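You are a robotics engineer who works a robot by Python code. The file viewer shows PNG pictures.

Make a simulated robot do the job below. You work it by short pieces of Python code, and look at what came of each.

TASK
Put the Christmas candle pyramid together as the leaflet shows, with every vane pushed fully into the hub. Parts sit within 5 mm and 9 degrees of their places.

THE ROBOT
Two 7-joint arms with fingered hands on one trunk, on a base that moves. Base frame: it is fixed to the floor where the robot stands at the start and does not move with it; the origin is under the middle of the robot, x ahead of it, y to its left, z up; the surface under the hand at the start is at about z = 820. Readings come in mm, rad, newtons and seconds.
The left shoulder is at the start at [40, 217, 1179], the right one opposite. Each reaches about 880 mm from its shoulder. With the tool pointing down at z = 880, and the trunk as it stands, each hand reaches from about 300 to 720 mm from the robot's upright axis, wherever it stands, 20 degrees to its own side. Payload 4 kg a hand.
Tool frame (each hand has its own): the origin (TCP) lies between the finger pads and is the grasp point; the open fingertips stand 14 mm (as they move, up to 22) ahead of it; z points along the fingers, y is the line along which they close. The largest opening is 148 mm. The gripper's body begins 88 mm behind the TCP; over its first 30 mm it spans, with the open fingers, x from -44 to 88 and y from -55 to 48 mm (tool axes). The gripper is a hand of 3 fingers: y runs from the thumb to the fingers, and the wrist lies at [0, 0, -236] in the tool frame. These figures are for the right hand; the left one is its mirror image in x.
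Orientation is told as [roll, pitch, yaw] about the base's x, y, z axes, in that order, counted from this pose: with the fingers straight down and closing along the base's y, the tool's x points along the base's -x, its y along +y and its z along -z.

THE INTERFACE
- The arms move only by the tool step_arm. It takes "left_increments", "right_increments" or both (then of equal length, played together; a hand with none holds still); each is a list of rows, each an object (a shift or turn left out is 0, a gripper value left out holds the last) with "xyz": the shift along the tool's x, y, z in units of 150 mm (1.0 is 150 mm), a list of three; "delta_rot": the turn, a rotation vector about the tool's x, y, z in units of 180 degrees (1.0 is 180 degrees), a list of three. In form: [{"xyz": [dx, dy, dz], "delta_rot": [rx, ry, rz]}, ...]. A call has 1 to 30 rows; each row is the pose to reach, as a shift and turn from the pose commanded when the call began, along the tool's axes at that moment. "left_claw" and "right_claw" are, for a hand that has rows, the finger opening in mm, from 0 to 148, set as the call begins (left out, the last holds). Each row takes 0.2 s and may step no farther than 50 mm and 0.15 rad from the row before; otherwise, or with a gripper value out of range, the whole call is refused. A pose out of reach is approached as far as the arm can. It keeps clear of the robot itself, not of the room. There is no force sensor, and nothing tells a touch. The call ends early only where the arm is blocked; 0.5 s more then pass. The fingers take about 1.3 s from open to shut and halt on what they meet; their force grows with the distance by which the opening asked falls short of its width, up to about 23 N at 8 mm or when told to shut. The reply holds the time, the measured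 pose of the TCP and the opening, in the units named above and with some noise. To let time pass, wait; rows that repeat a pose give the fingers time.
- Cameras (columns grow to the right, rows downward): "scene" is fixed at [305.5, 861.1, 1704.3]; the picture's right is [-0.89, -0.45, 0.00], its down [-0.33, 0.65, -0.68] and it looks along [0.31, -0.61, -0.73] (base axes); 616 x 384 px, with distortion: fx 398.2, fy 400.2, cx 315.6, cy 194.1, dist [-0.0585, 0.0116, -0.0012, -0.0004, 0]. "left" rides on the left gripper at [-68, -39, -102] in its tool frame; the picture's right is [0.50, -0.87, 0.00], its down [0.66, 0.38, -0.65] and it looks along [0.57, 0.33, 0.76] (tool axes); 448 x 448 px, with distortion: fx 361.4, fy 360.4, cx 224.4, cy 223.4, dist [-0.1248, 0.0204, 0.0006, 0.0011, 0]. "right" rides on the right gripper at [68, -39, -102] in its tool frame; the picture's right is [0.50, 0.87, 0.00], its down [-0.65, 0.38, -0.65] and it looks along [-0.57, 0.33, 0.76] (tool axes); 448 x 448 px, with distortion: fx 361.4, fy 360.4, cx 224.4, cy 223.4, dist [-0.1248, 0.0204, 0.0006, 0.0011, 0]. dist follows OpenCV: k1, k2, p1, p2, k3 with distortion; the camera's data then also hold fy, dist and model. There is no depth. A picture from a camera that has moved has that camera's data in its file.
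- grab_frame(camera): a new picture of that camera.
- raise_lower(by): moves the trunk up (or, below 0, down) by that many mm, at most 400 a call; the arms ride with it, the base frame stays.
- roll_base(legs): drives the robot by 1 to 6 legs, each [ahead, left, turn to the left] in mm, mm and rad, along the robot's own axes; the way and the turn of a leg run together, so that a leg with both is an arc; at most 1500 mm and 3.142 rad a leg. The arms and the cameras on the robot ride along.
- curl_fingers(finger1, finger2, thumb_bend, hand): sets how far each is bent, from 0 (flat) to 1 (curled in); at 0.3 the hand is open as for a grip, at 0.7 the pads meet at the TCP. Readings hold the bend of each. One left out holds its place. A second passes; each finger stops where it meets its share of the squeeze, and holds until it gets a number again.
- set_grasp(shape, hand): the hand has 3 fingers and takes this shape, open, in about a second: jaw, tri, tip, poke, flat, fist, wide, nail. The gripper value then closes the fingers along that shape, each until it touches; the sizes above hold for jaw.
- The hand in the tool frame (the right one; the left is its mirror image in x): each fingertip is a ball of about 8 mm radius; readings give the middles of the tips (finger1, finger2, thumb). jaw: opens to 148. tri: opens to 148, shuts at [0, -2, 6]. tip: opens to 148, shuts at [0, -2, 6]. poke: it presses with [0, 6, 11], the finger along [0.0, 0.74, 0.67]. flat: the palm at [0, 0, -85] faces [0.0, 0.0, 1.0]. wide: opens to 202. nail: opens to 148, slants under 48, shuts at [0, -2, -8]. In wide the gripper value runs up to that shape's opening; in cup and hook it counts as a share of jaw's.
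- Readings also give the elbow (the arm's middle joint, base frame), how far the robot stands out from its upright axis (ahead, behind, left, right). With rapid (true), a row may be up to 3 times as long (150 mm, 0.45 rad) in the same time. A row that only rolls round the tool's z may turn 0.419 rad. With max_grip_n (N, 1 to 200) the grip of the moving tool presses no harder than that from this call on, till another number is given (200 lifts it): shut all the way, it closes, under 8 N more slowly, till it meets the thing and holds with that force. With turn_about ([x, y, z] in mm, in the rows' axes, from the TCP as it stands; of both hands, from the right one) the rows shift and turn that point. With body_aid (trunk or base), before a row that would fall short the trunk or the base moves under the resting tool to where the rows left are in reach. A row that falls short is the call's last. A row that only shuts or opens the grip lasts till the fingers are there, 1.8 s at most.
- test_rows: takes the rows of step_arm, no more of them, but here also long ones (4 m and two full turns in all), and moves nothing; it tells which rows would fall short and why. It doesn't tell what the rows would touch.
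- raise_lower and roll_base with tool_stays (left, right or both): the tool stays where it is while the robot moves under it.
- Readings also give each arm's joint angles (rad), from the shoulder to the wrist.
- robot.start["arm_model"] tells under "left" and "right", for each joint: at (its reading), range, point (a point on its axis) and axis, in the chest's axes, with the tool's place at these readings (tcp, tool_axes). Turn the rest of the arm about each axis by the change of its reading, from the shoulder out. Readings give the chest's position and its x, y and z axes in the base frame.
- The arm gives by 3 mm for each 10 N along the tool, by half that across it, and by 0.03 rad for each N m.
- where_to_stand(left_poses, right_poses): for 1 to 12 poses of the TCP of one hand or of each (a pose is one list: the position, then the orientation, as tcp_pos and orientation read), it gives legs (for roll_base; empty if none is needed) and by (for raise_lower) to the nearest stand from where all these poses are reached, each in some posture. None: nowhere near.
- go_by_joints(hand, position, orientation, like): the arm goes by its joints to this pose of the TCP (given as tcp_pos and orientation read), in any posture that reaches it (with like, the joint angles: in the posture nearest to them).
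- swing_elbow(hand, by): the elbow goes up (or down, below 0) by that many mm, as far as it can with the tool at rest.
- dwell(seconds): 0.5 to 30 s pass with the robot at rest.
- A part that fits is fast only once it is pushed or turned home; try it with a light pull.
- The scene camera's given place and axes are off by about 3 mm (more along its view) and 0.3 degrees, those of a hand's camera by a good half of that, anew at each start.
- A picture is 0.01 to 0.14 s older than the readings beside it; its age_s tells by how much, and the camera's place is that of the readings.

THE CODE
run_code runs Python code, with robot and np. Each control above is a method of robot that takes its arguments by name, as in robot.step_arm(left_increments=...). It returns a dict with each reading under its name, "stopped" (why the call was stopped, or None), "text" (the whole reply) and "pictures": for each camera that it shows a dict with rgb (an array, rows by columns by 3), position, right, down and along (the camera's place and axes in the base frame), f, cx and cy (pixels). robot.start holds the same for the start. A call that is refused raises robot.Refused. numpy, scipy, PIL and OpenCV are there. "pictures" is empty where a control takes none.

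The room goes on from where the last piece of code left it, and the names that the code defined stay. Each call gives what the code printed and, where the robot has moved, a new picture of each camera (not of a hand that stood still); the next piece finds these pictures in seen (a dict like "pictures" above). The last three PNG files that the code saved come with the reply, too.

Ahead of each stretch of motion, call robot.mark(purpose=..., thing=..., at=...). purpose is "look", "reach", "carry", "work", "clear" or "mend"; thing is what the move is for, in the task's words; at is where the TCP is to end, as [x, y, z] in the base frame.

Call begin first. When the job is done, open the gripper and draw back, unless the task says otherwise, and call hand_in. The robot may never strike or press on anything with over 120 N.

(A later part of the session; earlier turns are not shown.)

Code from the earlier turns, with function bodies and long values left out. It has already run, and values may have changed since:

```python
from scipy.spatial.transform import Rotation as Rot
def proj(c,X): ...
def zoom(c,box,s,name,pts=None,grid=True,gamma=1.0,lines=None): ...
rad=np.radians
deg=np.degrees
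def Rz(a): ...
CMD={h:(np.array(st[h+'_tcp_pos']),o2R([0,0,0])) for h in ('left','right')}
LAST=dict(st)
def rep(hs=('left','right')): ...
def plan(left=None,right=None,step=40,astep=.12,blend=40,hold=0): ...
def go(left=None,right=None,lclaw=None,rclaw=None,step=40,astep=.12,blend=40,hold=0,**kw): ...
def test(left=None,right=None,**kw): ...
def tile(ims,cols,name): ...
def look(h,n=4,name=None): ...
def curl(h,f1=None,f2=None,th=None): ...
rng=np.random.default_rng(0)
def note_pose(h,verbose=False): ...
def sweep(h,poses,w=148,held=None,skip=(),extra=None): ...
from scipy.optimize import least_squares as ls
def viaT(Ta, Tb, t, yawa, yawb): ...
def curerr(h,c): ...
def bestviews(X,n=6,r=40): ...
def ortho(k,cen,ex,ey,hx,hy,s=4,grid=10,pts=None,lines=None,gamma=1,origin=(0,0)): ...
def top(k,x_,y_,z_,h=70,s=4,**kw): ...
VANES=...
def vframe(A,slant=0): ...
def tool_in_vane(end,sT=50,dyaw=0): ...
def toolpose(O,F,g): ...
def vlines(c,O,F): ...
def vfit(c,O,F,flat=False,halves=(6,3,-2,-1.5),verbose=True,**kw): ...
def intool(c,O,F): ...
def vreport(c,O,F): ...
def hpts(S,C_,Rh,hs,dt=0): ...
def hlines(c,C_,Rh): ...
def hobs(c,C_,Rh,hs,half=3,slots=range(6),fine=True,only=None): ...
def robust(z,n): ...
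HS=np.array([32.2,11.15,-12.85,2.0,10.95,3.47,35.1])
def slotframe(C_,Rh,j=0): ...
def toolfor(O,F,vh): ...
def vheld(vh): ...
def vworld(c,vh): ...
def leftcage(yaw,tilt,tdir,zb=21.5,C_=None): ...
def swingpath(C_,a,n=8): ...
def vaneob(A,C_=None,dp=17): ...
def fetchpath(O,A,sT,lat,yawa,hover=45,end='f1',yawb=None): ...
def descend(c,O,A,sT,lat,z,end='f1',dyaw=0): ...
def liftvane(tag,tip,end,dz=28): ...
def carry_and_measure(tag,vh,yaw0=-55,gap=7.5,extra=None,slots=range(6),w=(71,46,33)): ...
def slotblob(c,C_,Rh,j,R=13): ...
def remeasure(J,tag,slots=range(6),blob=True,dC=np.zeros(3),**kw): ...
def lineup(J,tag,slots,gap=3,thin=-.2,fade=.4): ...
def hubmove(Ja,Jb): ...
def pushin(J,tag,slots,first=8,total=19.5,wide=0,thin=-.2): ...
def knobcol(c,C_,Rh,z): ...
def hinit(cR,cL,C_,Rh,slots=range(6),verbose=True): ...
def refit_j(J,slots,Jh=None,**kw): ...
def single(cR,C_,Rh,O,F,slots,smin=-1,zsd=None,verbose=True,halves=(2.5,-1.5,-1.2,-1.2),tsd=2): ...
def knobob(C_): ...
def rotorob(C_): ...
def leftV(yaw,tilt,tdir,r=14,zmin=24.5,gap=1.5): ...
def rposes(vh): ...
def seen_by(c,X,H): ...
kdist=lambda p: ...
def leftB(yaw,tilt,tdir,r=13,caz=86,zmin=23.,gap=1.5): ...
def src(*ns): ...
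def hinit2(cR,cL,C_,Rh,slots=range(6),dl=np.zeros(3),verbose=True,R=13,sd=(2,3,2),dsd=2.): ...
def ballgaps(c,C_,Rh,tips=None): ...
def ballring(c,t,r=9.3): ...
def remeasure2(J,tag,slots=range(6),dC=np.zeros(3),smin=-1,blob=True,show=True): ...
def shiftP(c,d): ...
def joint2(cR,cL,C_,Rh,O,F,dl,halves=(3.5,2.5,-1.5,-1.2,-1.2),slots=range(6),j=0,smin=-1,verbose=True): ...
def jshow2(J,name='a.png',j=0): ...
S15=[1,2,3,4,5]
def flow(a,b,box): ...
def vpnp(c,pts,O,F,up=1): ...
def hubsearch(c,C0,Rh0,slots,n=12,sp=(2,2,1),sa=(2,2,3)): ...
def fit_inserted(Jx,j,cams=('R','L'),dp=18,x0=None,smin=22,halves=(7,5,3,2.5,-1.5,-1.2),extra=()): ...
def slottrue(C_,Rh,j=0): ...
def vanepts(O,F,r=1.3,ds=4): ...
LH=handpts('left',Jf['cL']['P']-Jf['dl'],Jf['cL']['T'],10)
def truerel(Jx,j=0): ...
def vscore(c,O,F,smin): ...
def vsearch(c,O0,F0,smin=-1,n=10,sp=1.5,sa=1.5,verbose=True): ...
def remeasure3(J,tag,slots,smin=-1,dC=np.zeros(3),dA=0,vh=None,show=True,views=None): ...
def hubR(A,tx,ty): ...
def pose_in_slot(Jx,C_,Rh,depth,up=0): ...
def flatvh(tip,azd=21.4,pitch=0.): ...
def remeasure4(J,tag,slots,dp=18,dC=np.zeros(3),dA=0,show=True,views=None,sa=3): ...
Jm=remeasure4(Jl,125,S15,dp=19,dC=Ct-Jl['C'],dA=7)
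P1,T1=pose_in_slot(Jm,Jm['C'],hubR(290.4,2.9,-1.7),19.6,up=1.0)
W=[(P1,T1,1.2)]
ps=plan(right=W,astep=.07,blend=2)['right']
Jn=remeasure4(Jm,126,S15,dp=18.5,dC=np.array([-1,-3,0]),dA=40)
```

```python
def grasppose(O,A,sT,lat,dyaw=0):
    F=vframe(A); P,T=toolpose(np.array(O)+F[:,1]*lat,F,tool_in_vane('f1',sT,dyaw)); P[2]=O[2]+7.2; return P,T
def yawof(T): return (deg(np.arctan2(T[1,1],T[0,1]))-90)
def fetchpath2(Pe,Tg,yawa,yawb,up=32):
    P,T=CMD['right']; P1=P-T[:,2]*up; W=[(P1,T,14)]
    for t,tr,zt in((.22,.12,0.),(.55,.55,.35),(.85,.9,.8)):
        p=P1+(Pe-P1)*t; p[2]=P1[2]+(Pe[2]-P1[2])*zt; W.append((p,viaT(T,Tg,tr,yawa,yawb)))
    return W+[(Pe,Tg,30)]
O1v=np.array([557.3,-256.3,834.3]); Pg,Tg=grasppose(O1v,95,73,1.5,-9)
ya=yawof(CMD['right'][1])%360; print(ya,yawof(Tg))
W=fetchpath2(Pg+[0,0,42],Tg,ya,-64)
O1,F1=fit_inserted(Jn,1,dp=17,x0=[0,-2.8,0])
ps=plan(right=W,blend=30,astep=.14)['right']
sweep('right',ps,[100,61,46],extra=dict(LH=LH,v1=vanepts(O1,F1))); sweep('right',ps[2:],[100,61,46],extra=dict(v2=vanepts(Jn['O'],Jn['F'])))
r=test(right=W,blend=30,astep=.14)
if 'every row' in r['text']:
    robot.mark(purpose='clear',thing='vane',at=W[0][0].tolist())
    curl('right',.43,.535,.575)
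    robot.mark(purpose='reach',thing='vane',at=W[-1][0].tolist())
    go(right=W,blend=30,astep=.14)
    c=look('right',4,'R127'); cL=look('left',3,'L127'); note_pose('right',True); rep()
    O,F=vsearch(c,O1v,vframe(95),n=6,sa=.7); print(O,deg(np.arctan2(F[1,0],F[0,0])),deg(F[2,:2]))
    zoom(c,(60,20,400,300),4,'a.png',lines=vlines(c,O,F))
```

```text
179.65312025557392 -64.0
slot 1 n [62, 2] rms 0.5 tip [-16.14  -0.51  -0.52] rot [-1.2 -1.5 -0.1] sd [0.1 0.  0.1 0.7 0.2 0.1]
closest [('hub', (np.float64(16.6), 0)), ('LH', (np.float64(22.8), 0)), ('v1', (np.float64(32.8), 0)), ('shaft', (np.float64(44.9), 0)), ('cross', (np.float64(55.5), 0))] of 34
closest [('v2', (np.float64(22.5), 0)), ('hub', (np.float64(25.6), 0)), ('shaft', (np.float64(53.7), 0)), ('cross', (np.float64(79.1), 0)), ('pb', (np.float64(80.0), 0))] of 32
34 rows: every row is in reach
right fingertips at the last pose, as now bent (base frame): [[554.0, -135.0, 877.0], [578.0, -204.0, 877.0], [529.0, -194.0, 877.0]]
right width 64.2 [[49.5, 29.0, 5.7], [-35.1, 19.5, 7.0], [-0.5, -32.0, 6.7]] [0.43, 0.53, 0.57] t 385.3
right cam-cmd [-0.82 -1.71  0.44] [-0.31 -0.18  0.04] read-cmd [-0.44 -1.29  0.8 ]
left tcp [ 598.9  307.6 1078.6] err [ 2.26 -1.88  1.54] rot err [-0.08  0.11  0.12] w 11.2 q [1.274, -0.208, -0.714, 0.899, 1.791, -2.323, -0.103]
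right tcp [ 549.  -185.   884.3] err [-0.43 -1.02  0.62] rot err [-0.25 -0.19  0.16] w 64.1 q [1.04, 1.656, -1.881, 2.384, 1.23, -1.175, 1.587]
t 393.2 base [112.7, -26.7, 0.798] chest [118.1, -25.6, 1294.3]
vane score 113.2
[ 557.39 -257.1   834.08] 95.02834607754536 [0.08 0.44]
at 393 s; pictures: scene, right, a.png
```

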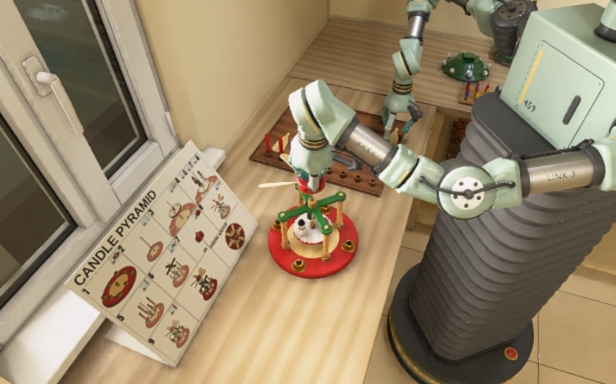

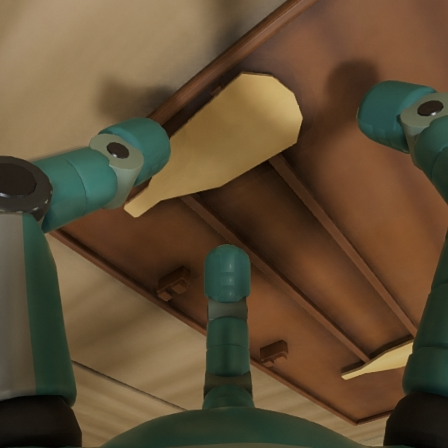

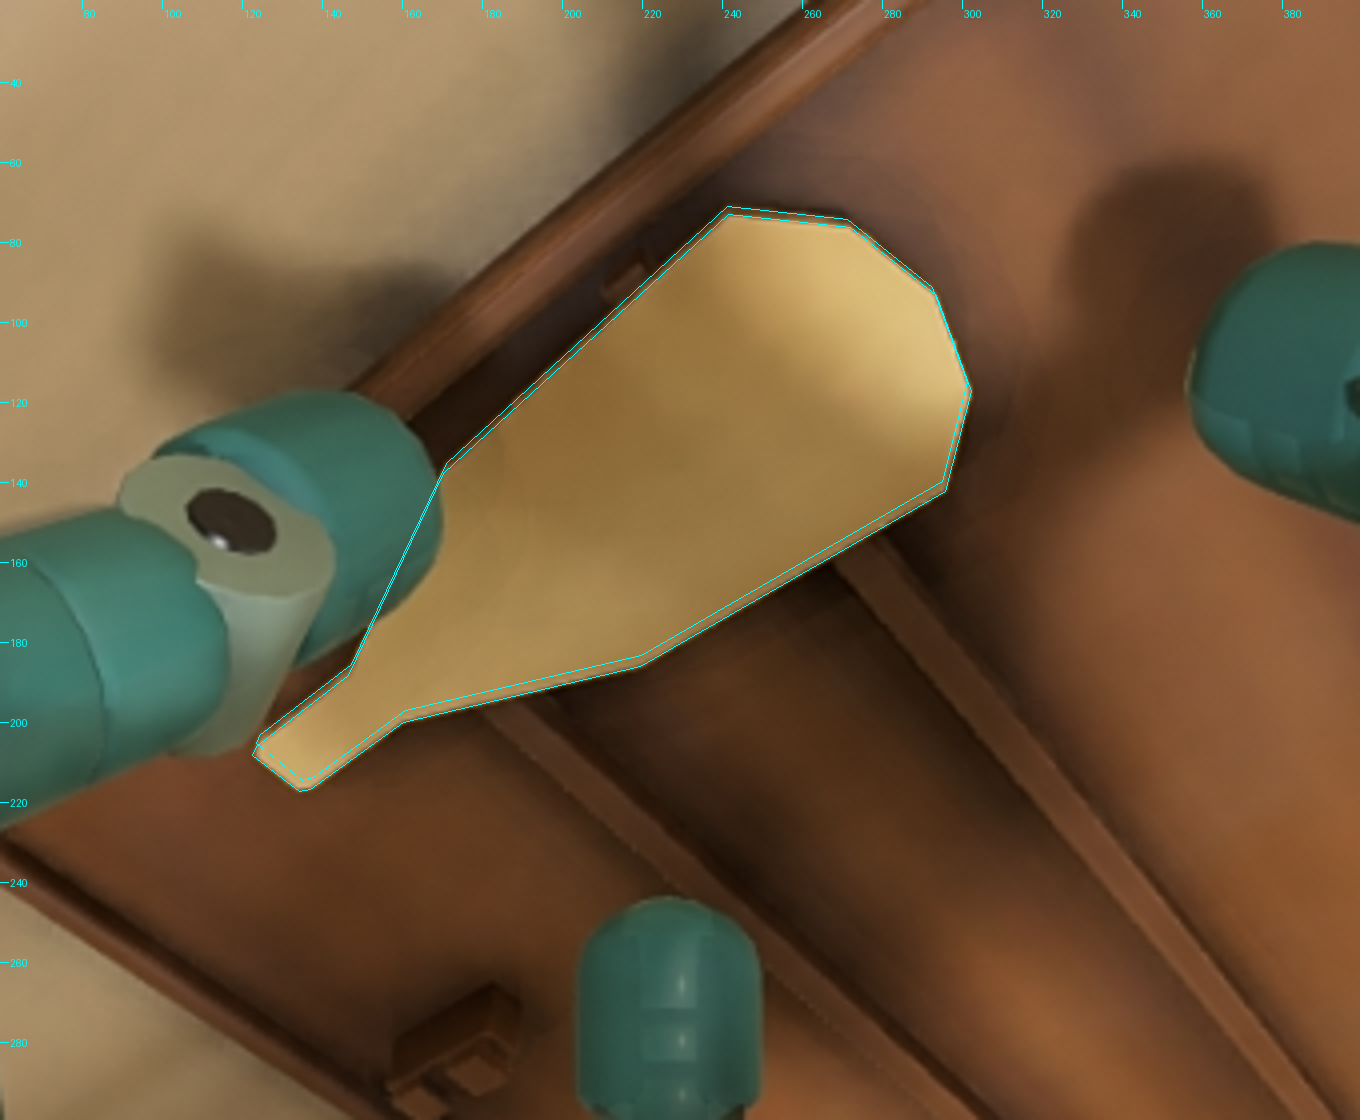

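```python
Fv=vframe(95); Ov=O.copy()
im=ortho(c,Ov+Fv[:,0]*60+[0,0,832.5-Ov[2]],Fv[:,0],Fv[:,1],65,45,12,origin=(60,0),gamma=.7); im.save('a.png')
CLx,RLx=hubsearch(cL,Jn['C']+Jn['dl'],Jn['Rh'],S15,n=14,sa=(1.5,1.5,3)); print(CLx-Jn['dl'])
zoom(cL,(0,0,448,320),3,'b.png',lines=hlines(cL,CLx,RLx))
```

```text
score 89.0 102 hub [ 609.8  288.1 1045. ] az 332.5 tilt [4.9 0.3]
[ 608.59  291.05 1045.87]
at 393 s; pictures: a.png, b.png
```

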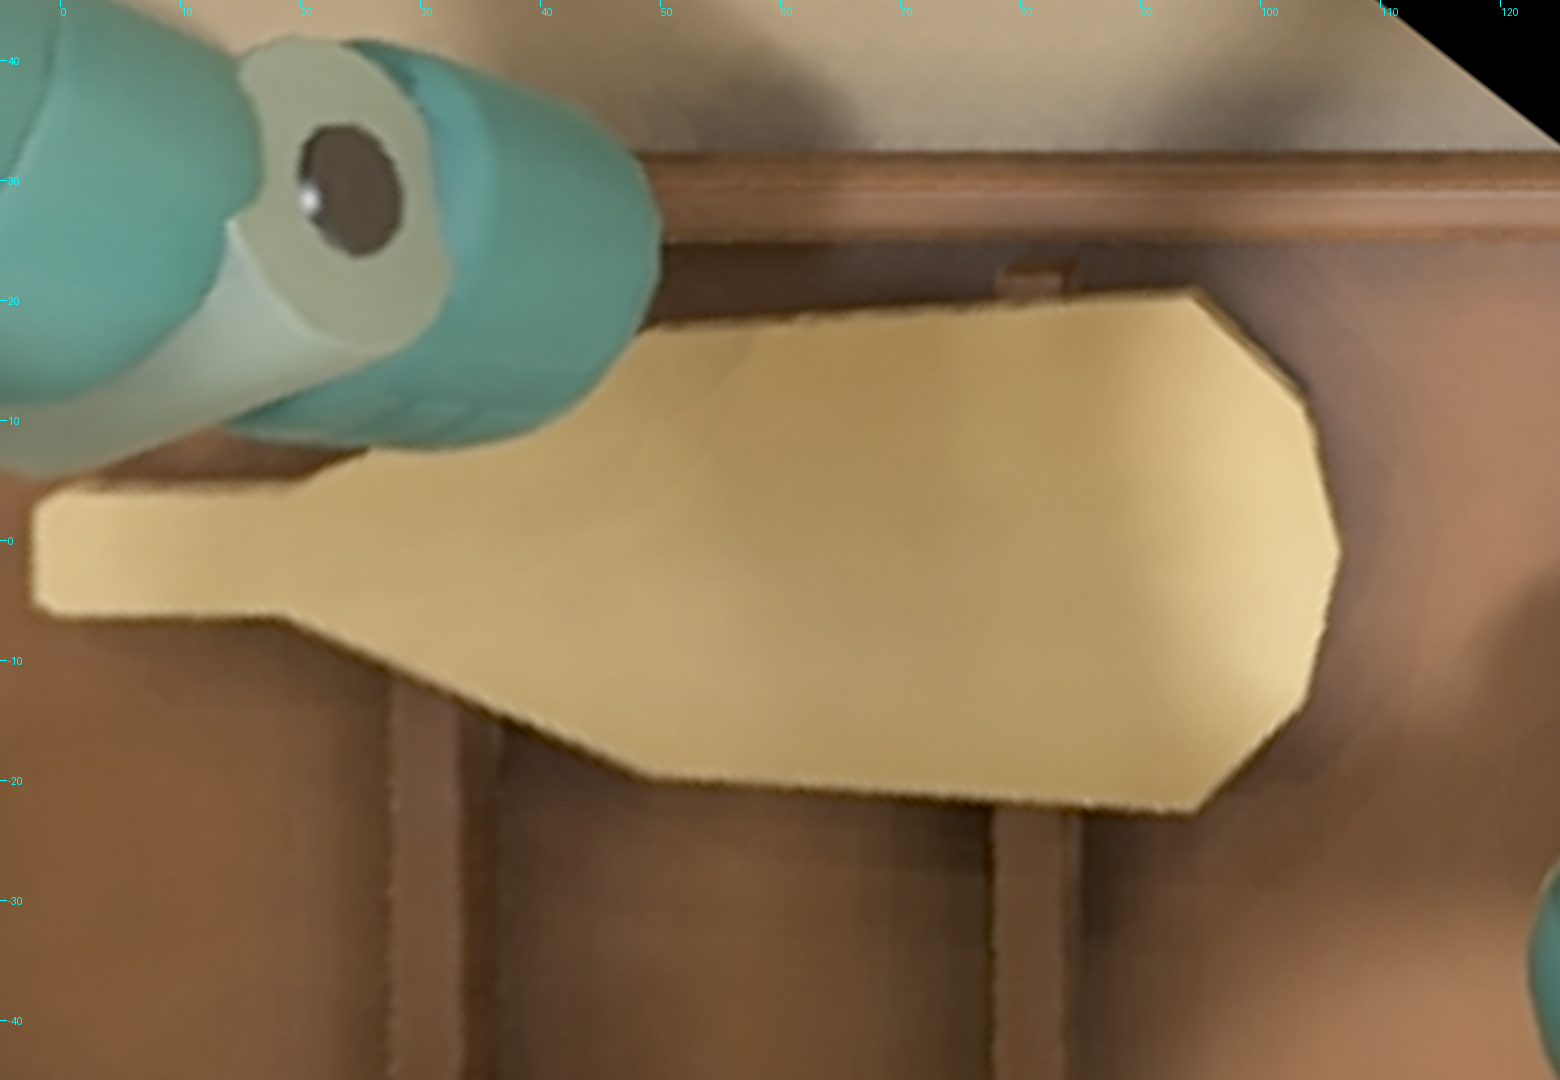

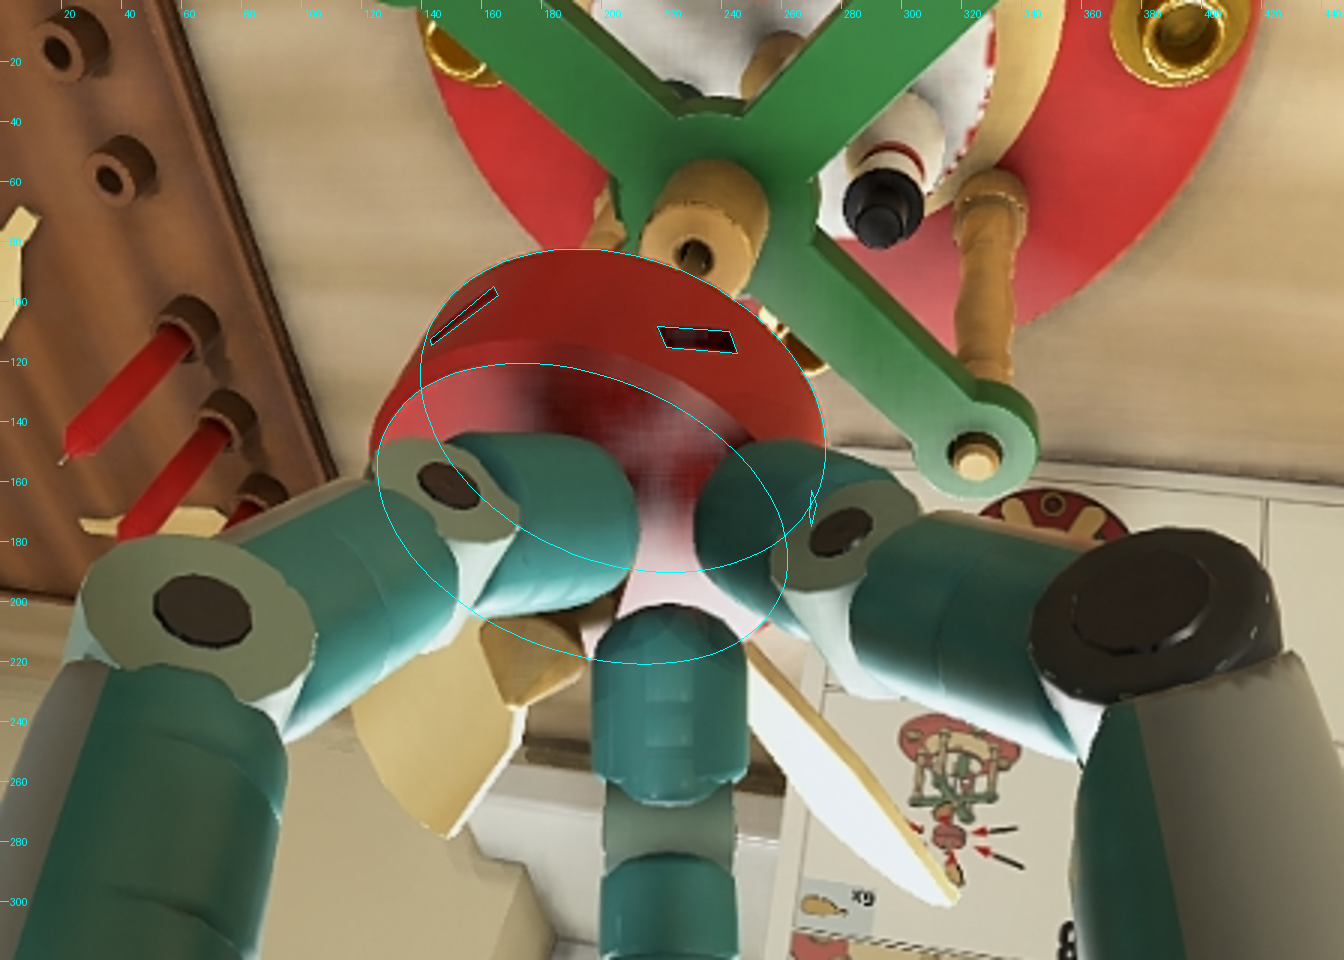

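```python
d=(CMD['right'][0]-c['P'])+.6*curerr('right',c); print(d)
tips=np.array(LAST['right_fingertips']); 
def thumbpose(lat,zb):
    P,T=grasppose(Ov,95,73,0,-9); b=P+T@[0,-31.5,6.0]; P=P+Fv[:,1]*(lat-(b-Ov)@Fv[:,1]); P[2]=zb+6.0; return P+d,T
W=[(*thumbpose(31,852),16),(*thumbpose(29.5,841.6),5),(*thumbpose(22,841.3),4),(*thumbpose(17.5,838.8),3),(*thumbpose(13.5,835.6),3),(*thumbpose(11.5,835.2),3)]
robot.mark(purpose='reach',thing='vane',at=W[-1][0].tolist())
go(right=W,blend=2)
c=look('right',4,'R128'); rep(('right',)); print(c['P'])
O,F=vsearch(c,Ov-Fv[:,1]*15,Fv,n=12,sa=2.5); vreport(c,O,F); print(O,deg(np.arctan2(F[1,0],F[0,0])),deg(F[2,:2]))
print([(F.T@(c['P']+c['T']@np.array(t)-O)).round(1).tolist() for t in LAST['right_fingertips']])
zoom(c,(60,60,420,320),4,'a.png',lines=vlines(c,O,F))
```

```text
[0.44 0.7  0.  ]
right tcp [ 570.7 -182.2  840.4] err [ 1.4  -0.08 -0.8 ] rot err [-0.18 -0.15  0.17] w 63.0 q [0.99, 1.557, -1.908, 2.227, 1.162, -1.047, 1.546]
t 397.1 base [112.7, -26.7, 0.798] chest [118.1, -25.6, 1294.3]
[ 571.13 -182.09  840.52]
vane score 79.7
tip in tool [-67.29 -27.9    7.83] axis az 20.12 pitch(tip down +) 1.82 roll 0.37
[ 575.74 -254.81  832.79] 96.01458517538389 [1.73 0.23]
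[[129.2, -13.3, -1.9], [47.5, -33.5, 0.8], [62.0, 26.2, -1.0]]
at 397 s; pictures: scene, right, a.png
```

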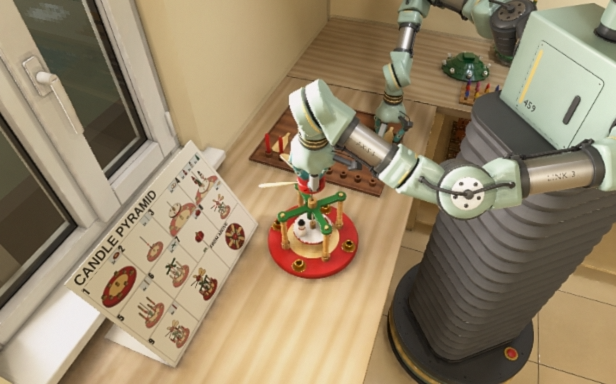

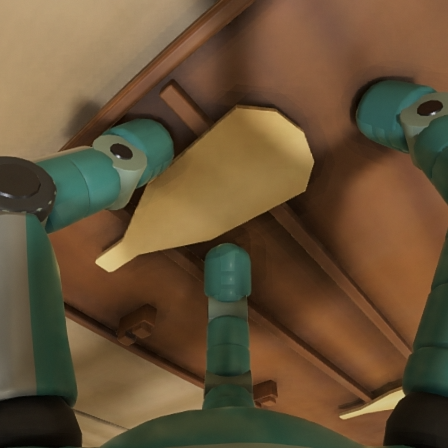

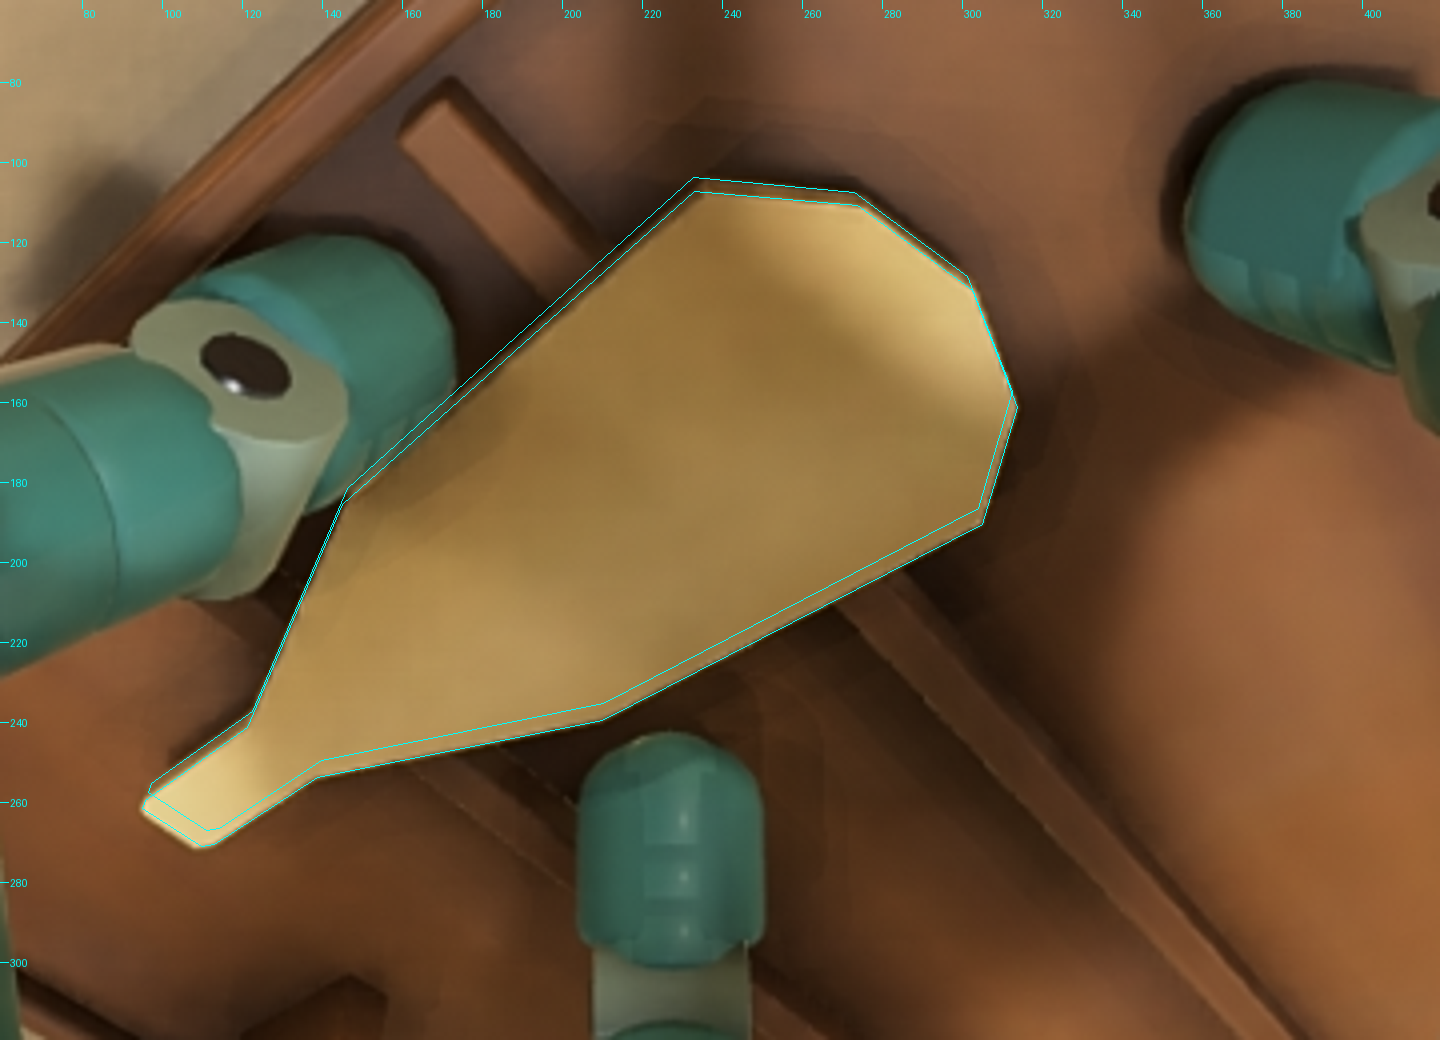

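```python
robot.mark(purpose='reach',thing='vane',at=CMD['right'][0].tolist())
curl('right',.532,.58,.603)
def lift2(tag,O,F,dz=28):
    P,T=CMD['right']; c0=look('right',2); O0,F0=vsearch(c0,O,F,n=6,sp=2,sa=2); vreport(c0,O0,F0)
    robot.mark(purpose='carry',thing='vane',at=(P+[0,0,dz]).tolist())
    go(right=[(P+[0,0,8],T,4),(P+[0,0,dz],T,10)],blend=2)
    c=look('right',4,'R%s'%tag); O,F=vsearch(c,*vworld(c,intool(c0,O0,F0)),n=8); vreport(c,O,F)
    print(LAST['right_fingertips'],[(F.T@(c['P']+c['T']@np.array(t)-O)).round(1).tolist() for t in LAST['right_fingertips']])
    zoom(c,(60,60,420,320),4,'a.png',lines=vlines(c,O,F)); return intool(c,O,F)
c0=look('right',2); O0,F0=vsearch(c0,O-F[:,1]*2,F,n=8,sp=2,sa=2); vreport(c0,O0,F0); print([(F0.T@(c0['P']+c0['T']@np.array(t)-O0)).round(1).tolist() for t in LAST['right_fingertips']])
zoom(c0,(60,60,420,320),4,'a.png',lines=vlines(c0,O0,F0))
```

```text
right width 45.4 [[35.1, 20.0, 6.0], [-25.4, 15.2, 6.1], [-0.4, -28.8, 5.4]] [0.53, 0.58, 0.57] t 398.5
vane score 73.3
tip in tool [-66.94 -25.82   5.83] axis az 19.26 pitch(tip down +) 1.52 roll 4.61
[[111.4, -9.8, -2.4], [52.7, -25.1, 0.3], [61.8, 24.6, -3.2]]
at 399 s; pictures: scene, right, a.png
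```

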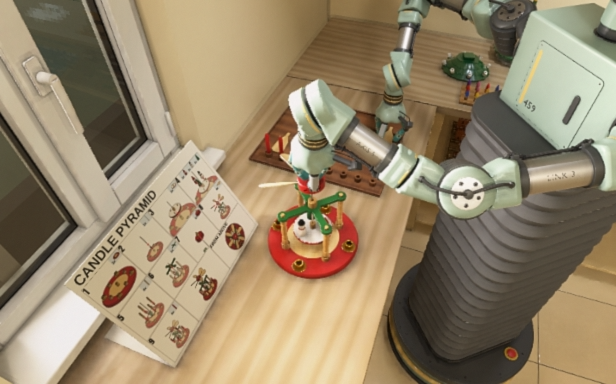

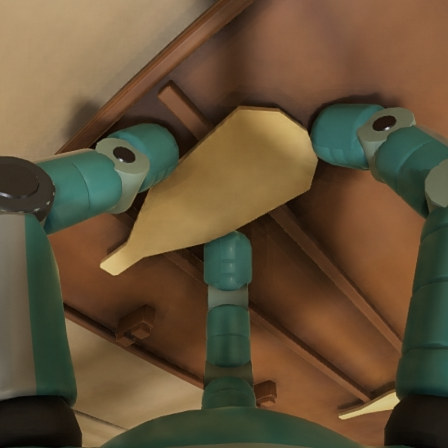

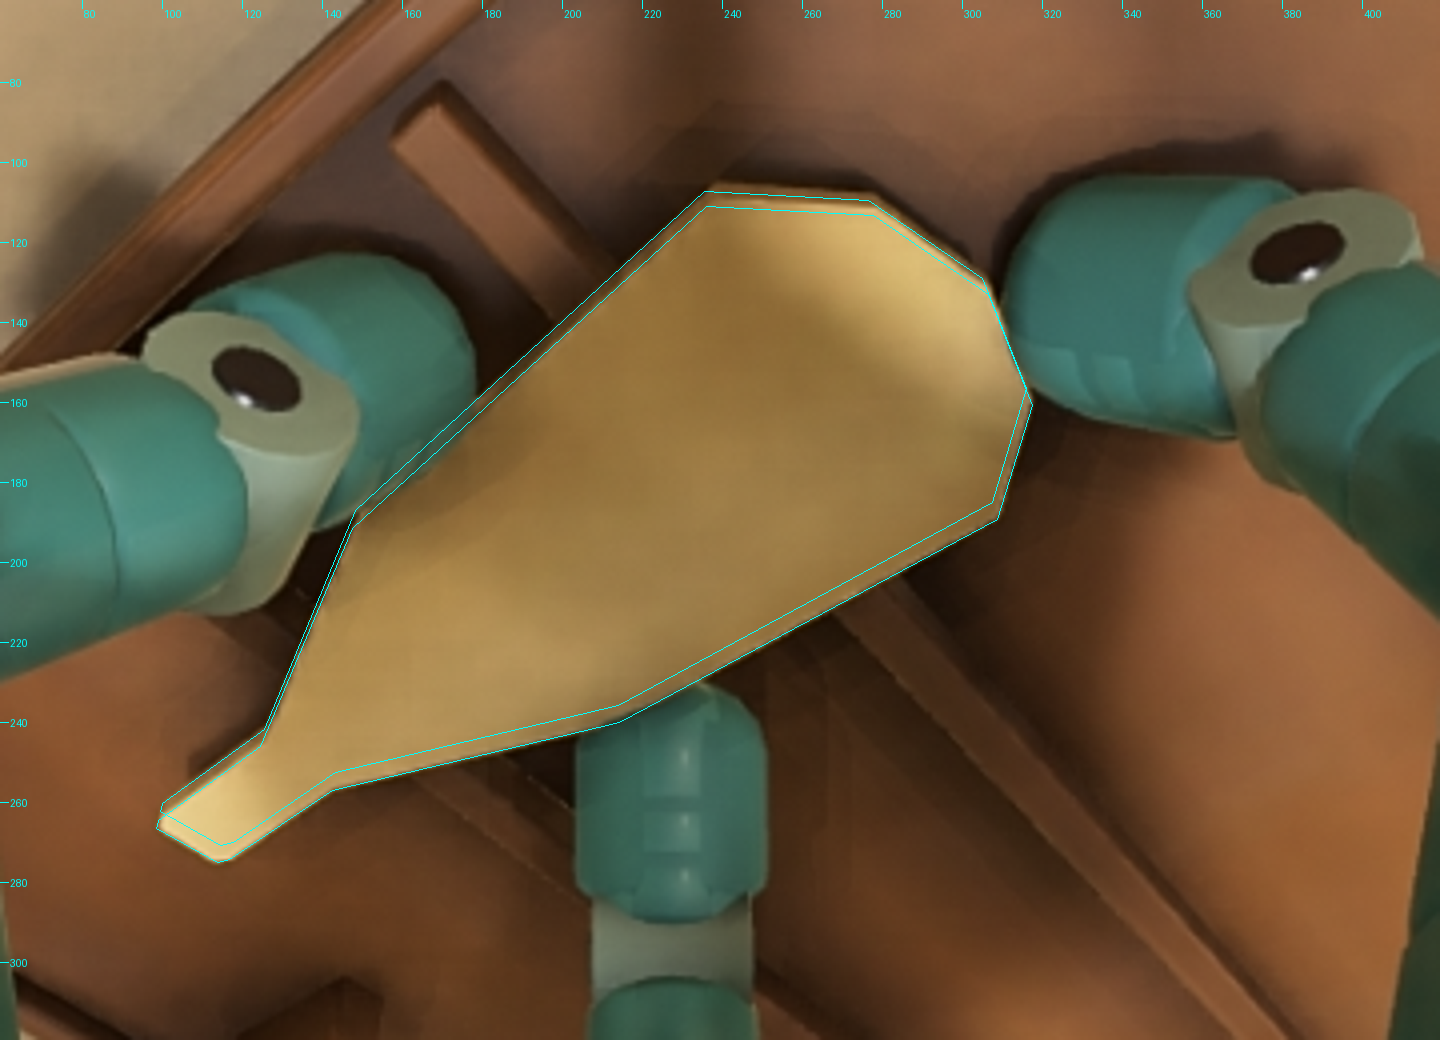

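```python
vh3=lift2(129,O0,F0)
```

```text
vane score 98.9
tip in tool [-66.98 -25.9    5.79] axis az 20.0 pitch(tip down +) -0.02 roll 2.42
vane score 10.4
tip in tool [-61.1  -27.83 -11.04] axis az 24.36 pitch(tip down +) -18.81 roll 19.7
[[35.1, 20.0, 6.0], [-27.9, 15.4, 5.8], [-0.3, -27.0, 6.2]] [[107.1, 3.0, 18.7], [50.9, -24.2, 8.7], [58.3, 23.3, -7.1]]
at 400 s; pictures: scene, right, a.png
```

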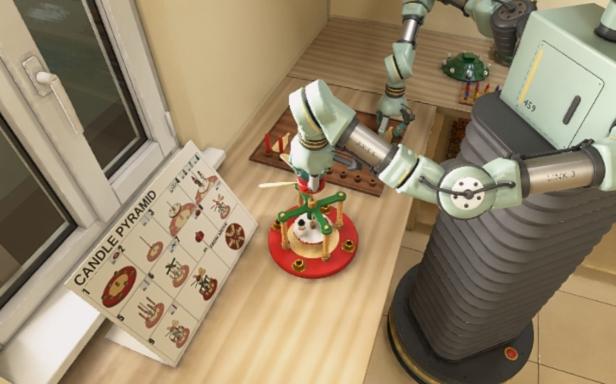

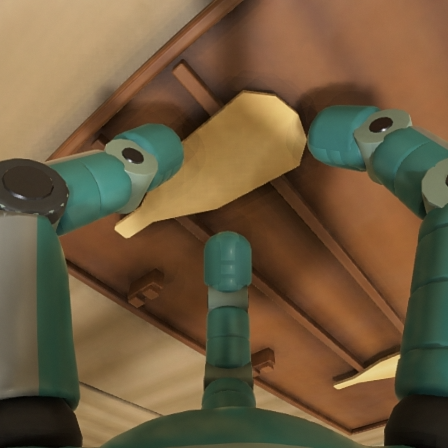

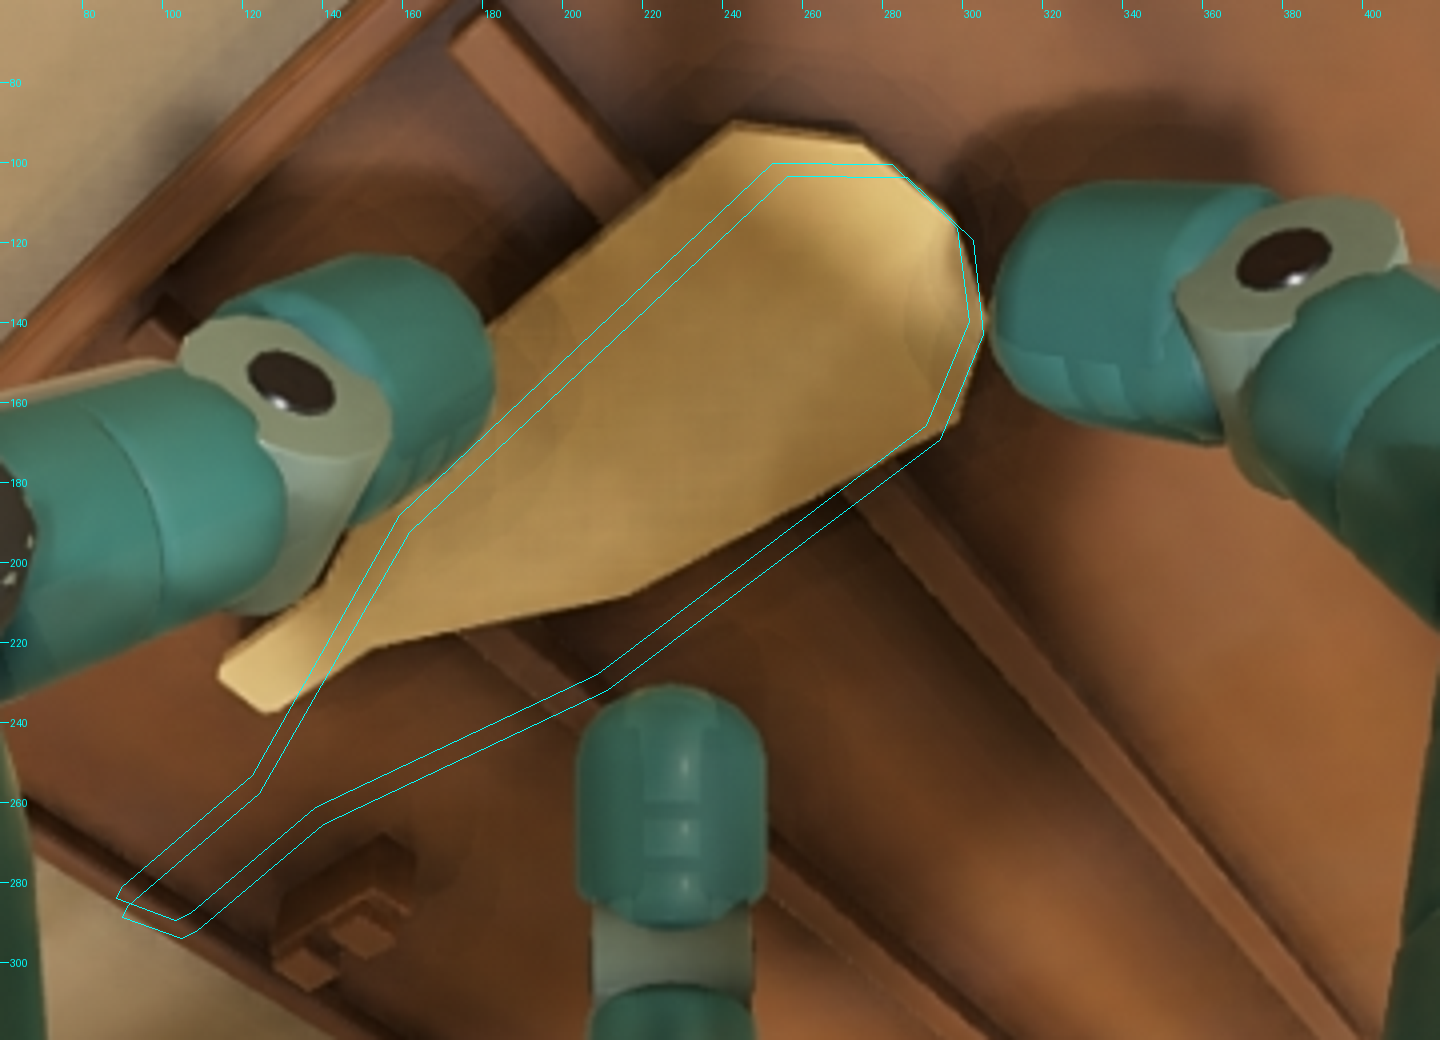

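```python
c=R129; O,F=vsearch(c,O0,vframe(95),n=10,sp=1.5,sa=1); print(O,deg(np.arctan2(F[1,0],F[0,0])),deg(F[2,:2]))
A_=deg(np.arctan2(F[1,0],F[0,0])); Of,Ff=vfit(c,np.r_[O[:2],834.1],vframe(A_),flat=True,halves=(3,2,-1.5)); A_=deg(np.arctan2(Ff[1,0],Ff[0,0])); print(Of,A_)
Pg,Tg=grasppose(Of,A_,71,-.5,-9); Pg[2]=841.0
d=(CMD['right'][0]-c['P'])+.6*curerr('right',c); d[2]=0; print(d,Pg+d-CMD['right'][0])
robot.mark(purpose='mend',thing='vane',at=(Pg+d).tolist())
curl('right',.475,.545,.565)
go(right=[(Pg+d+[0,0,12],Tg,12),(Pg+d,Tg,5)],blend=2)
c=look('right',4,'R130'); O,F=vsearch(c,Of,Ff,n=8,sp=1,sa=1); vreport(c,O,F); print(c['P'],O)
print([(F.T@(c['P']+c['T']@np.array(t)-O)).round(1).tolist() for t in LAST['right_fingertips']])
curl('right',.53,.605,.62)
c0=look('right',4,'R131'); O0,F0=vsearch(c0,O,F,n=10,sp=1.5,sa=1.5); vreport(c0,O0,F0); print([(F0.T@(c0['P']+c0['T']@np.array(t)-O0)).round(1).tolist() for t in LAST['right_fingertips']])
tile([zoom(c,(60,80,400,300),5,None,lines=vlines(c,O,F)),zoom(c0,(60,80,400,300),5,None,lines=vlines(c0,O0,F0))],1,'a.png')
```

```text
vane score 99.1
[ 578.33 -254.63  834.63] 93.67686840305866 [0.18 0.17]
n 113 rms 0.29 sd [0.04 0.02 0.04]
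[ 578.63 -254.76  834.1 ] 93.61807009494719
[-0.61 -0.98  0.  ] [  4.73  -2.73 -28.2 ]
right width 58.3 [[43.8, 24.6, 6.0], [-32.3, 18.7, 5.7], [0.5, -34.7, 6.6]] [0.47, 0.54, 0.57] t 401.1
vane score 121.9
tip in tool [-66.79 -26.1    8.54] axis az 20.86 pitch(tip down +) 0.27 roll 0.1
[ 572.86 -184.93  842.04] [ 576.78 -256.54  833.65]
[[121.4, -8.0, 2.0], [48.2, -29.6, 2.7], [59.8, 32.0, 1.6]]
right width 41.1 [[35.4, 20.9, 5.8], [-29.0, 19.6, 7.1], [0.5, -21.8, 5.5]] [0.52, 0.56, 0.62] t 404.0
vane score 68.6
tip in tool [-68.73 -22.35   7.78] axis az 21.32 pitch(tip down +) 0.55 roll 3.62
[[112.7, -2.4, 1.1], [52.3, -24.6, 1.7], [64.7, 24.7, 0.1]]
at 404 s; pictures: scene, right
```

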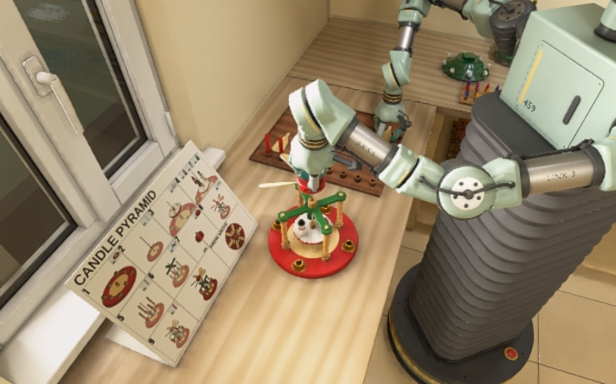

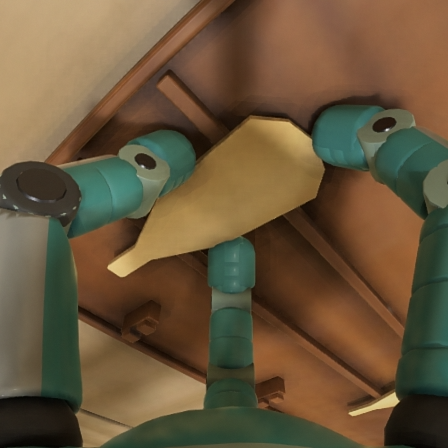

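```python
curl('right',f2=.60)
c0=look('right',3); O0,F0=vsearch(c0,O0,F0,n=10,sp=1.5,sa=1.5); vreport(c0,O0,F0); print([(F0.T@(c0['P']+c0['T']@np.array(t)-O0)).round(1).tolist() for t in LAST['right_fingertips']])
vh3=lift2(132,O0,F0,dz=24)
```

```text
right width 36.9 [[31.9, 19.2, 5.8], [-30.7, 18.1, 6.3], [0.5, -21.8, 5.5]] [0.54, 0.55, 0.62] t 405.0
vane score 77.3
tip in tool [-72.47 -29.43   7.54] axis az 26.14 pitch(tip down +) -0.73 roll 0.66
[[115.1, 2.4, 3.2], [58.4, -24.2, 2.3], [68.8, 25.3, 2.6]]
vane score 97.3
tip in tool [-72.33 -29.36   7.49] axis az 25.44 pitch(tip down +) 0.09 roll 0.75
vane score 98.0
tip in tool [-71.66 -30.26   7.63] axis az 26.86 pitch(tip down +) 0.5 roll 1.55
[[31.9, 19.2, 5.8], [-30.7, 18.1, 6.3], [0.5, -21.8, 5.5]] [[114.7, 2.7, 0.7], [58.4, -24.6, 1.5], [68.2, 25.1, 0.8]]
at 407 s; pictures: scene, right, a.png
```

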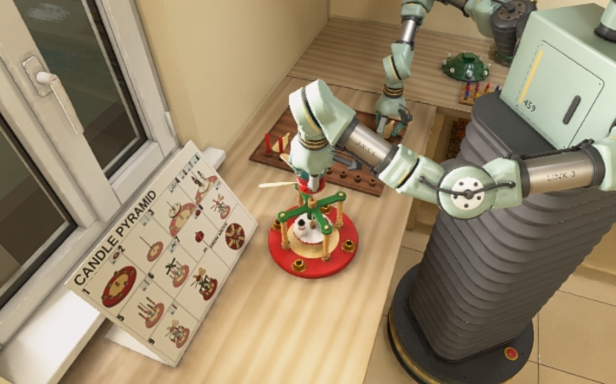

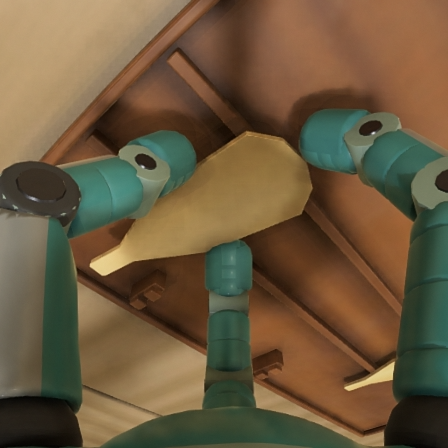

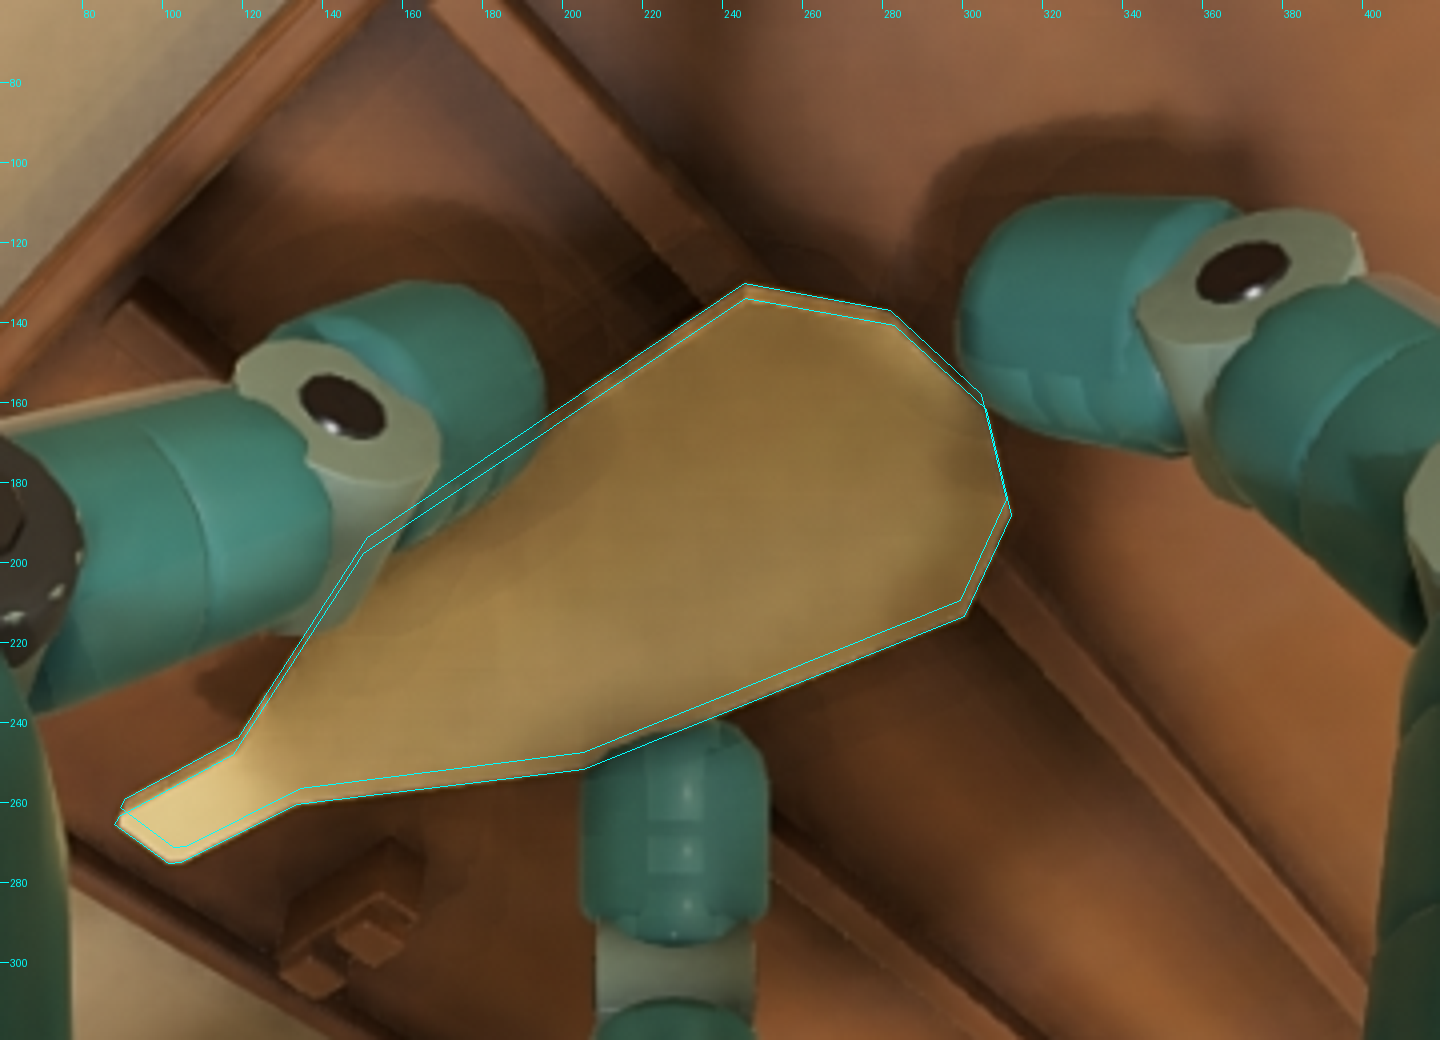

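```python
def carrypath2(vh,C_,Rh,gap,yaw0):
    M,F=slottrue(C_,Rh); Pe,Te=toolfor(M+F[:,0]*gap,F,vh); P,T=CMD['right']
    yaw1=deg(np.arctan2(F[1,0],F[0,0]))%360-150
    Pv=Pe+F[:,0]*55+[0,0,2]; W=[]
    for t,zt in((.33,.5),(.66,.88)):
        p=P+(Pv-P)*t; p[2]=P[2]+(Pv[2]-P[2])*zt; W.append((p,viaT(T,Te,t,yaw0,yaw1)))
    return W+[(Pv,Te),(Pe,Te,14)]
def remeasure5(Jx,tag,slots,vh=None,smin=-1,dC=np.zeros(3),show=True,views=None,n=8):
    cR,cL=views or (look('right',3,'R%s'%tag),look('left',3,'L%s'%tag))
    O,F=vsearch(cR,*vworld(cR,vh or intool(Jx['cR'],Jx['O'],Jx['F'])),smin=smin,n=10)
    CLx,RLx=hubsearch(cL,Jx['C']+Jx['dl']+dC,Jx['Rh'],slots,n=n,sp=(1,1.5,.7),sa=(1,1,1.5))
    best=None
    for i in range(12):
        C1=CLx-Jx['dl']+rng.normal(0,1.2,3)*(i>0)
        for hf in(4,2.5,-1.5,-1):
            S,p,nn=hobs(cR,C1,RLx,HS,abs(hf),slots,hf<0)
            if len(S)<5: break
            C1=C1+ls(lambda x:np.r_[((proj(cR,hpts(S,C1+x,RLx,HS))-p)*nn).sum(1)/.4,(C1+x-CLx+Jx['dl'])/1.2],np.zeros(3),loss=lambda z:robust(z,len(S))).x
        else:
            sc=np.exp(-(((proj(cR,hpts(S,C1,RLx,HS))-p)*nn).sum(1)/.35)**2).sum()
            if best is None or sc>best[0]: best=(sc,C1)
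    print('hub in right cam',round(best[0],1),best[1].round(1))
    Jn=joint2(cR,cL,best[1],RLx,O,F,CLx-best[1],slots=slots,smin=smin,halves=(2.5,-1.5,-1.2,-1.2)); truerel(Jn)
    print('balls',ballgaps(shiftP(cL,Jn['dl']),Jn['C'],Jn['Rh']),'t',LAST['time'])
    if show: jshow2(Jn)
    return Jn
dl0=np.array([.7,-4,-.4]); Jx=dict(C=CLx-dl0,Rh=RLx@Rz(-60),dl=dl0)
def rotorpts(C_,Rh,js,dp=18): 
    out=[]
    for j in js:
        M,Fs=slotframe(C_,Rh,j); F=Fs@Rot.from_rotvec(rad(np.array([0,-2.8,0]))).as_matrix(); out.append(vanepts(M-F[:,0]*dp,F))
    return np.concatenate(out)
W=carrypath2(vh3,Jx['C'],Jx['Rh'],7.5,-64); ps=plan(right=W,blend=50,astep=.13)['right']
sweep('right',ps,[58,55,28],held=vheld(vh3),extra=dict(LH=LH,rotor=rotorpts(Jx['C'],Jx['Rh'],[1,2])))
r=test(right=W,blend=50,astep=.13)
if 'every row' in r['text']:
    robot.mark(purpose='carry',thing='vane',at=W[-1][0].tolist())
    go(right=W,blend=50,astep=.13); note_pose('right',True)
    S3=[0,3,4,5]; J3=remeasure5(Jx,133,S3,vh=vh3)
```

```text
closest [('hub', (np.float64(3.5), 30)), ('rotor', (np.float64(30.4), 30)), ('shaft', (np.float64(32.1), 30)), ('LH', (np.float64(46.9), 30)), ('cross', (np.float64(66.4), 30))] of 31
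31 rows: every row is in reach
right fingertips at the last pose, as now bent (base frame): [[619.0, 139.0, 1060.0], [591.0, 192.0, 1041.0], [635.0, 187.0, 1066.0]]
right cam-cmd [ 0.7   0.79 -0.4 ] [ 0.3   0.03 -0.23] read-cmd [ 0.12 -0.43  0.41]
vane score 83.8
score 84.8 99 hub [ 609.7  288.1 1044.8] az 272.6 tilt [4.9 0.2]
hub in right cam 36.1 [ 608.7  292.7 1045.3]
n [100, 42, 41, 100] slot pts [17, 36] rms [0.61, 1.1, 0.39, 0.56] dl [ 0.9 -4.5 -0.7]
hub [ 608.8  292.5 1045.5] az 272.5 tilt [4.9 0.4] vane az 271.0 line offset 4.5
tip in slot [gap,wide,thin] [7.37 4.1  0.18] +- [0.1  0.13 0.13] [roll,pitch,yaw] [ 0.4 -4.   0.6] +- [0.3 0.3 0.2]
tip in tool [-70.08 -32.33   7.18] axis az 29.37 pitch(tip down +) -0.15 roll 1.92
TRUE tip [ 7.59  3.65 -0.46] mouth [ 0.01  4.03 -0.34] rot [ 0.3  0.9 -2.9] vane elev 4.0
balls [(159, np.float64(28.1), np.float64(3.4)), (82, np.float64(29.6), np.float64(1.6)), (120, np.float64(23.0), np.float64(15.4))] t 414.3
at 414 s; pictures: scene, right, a.png
```

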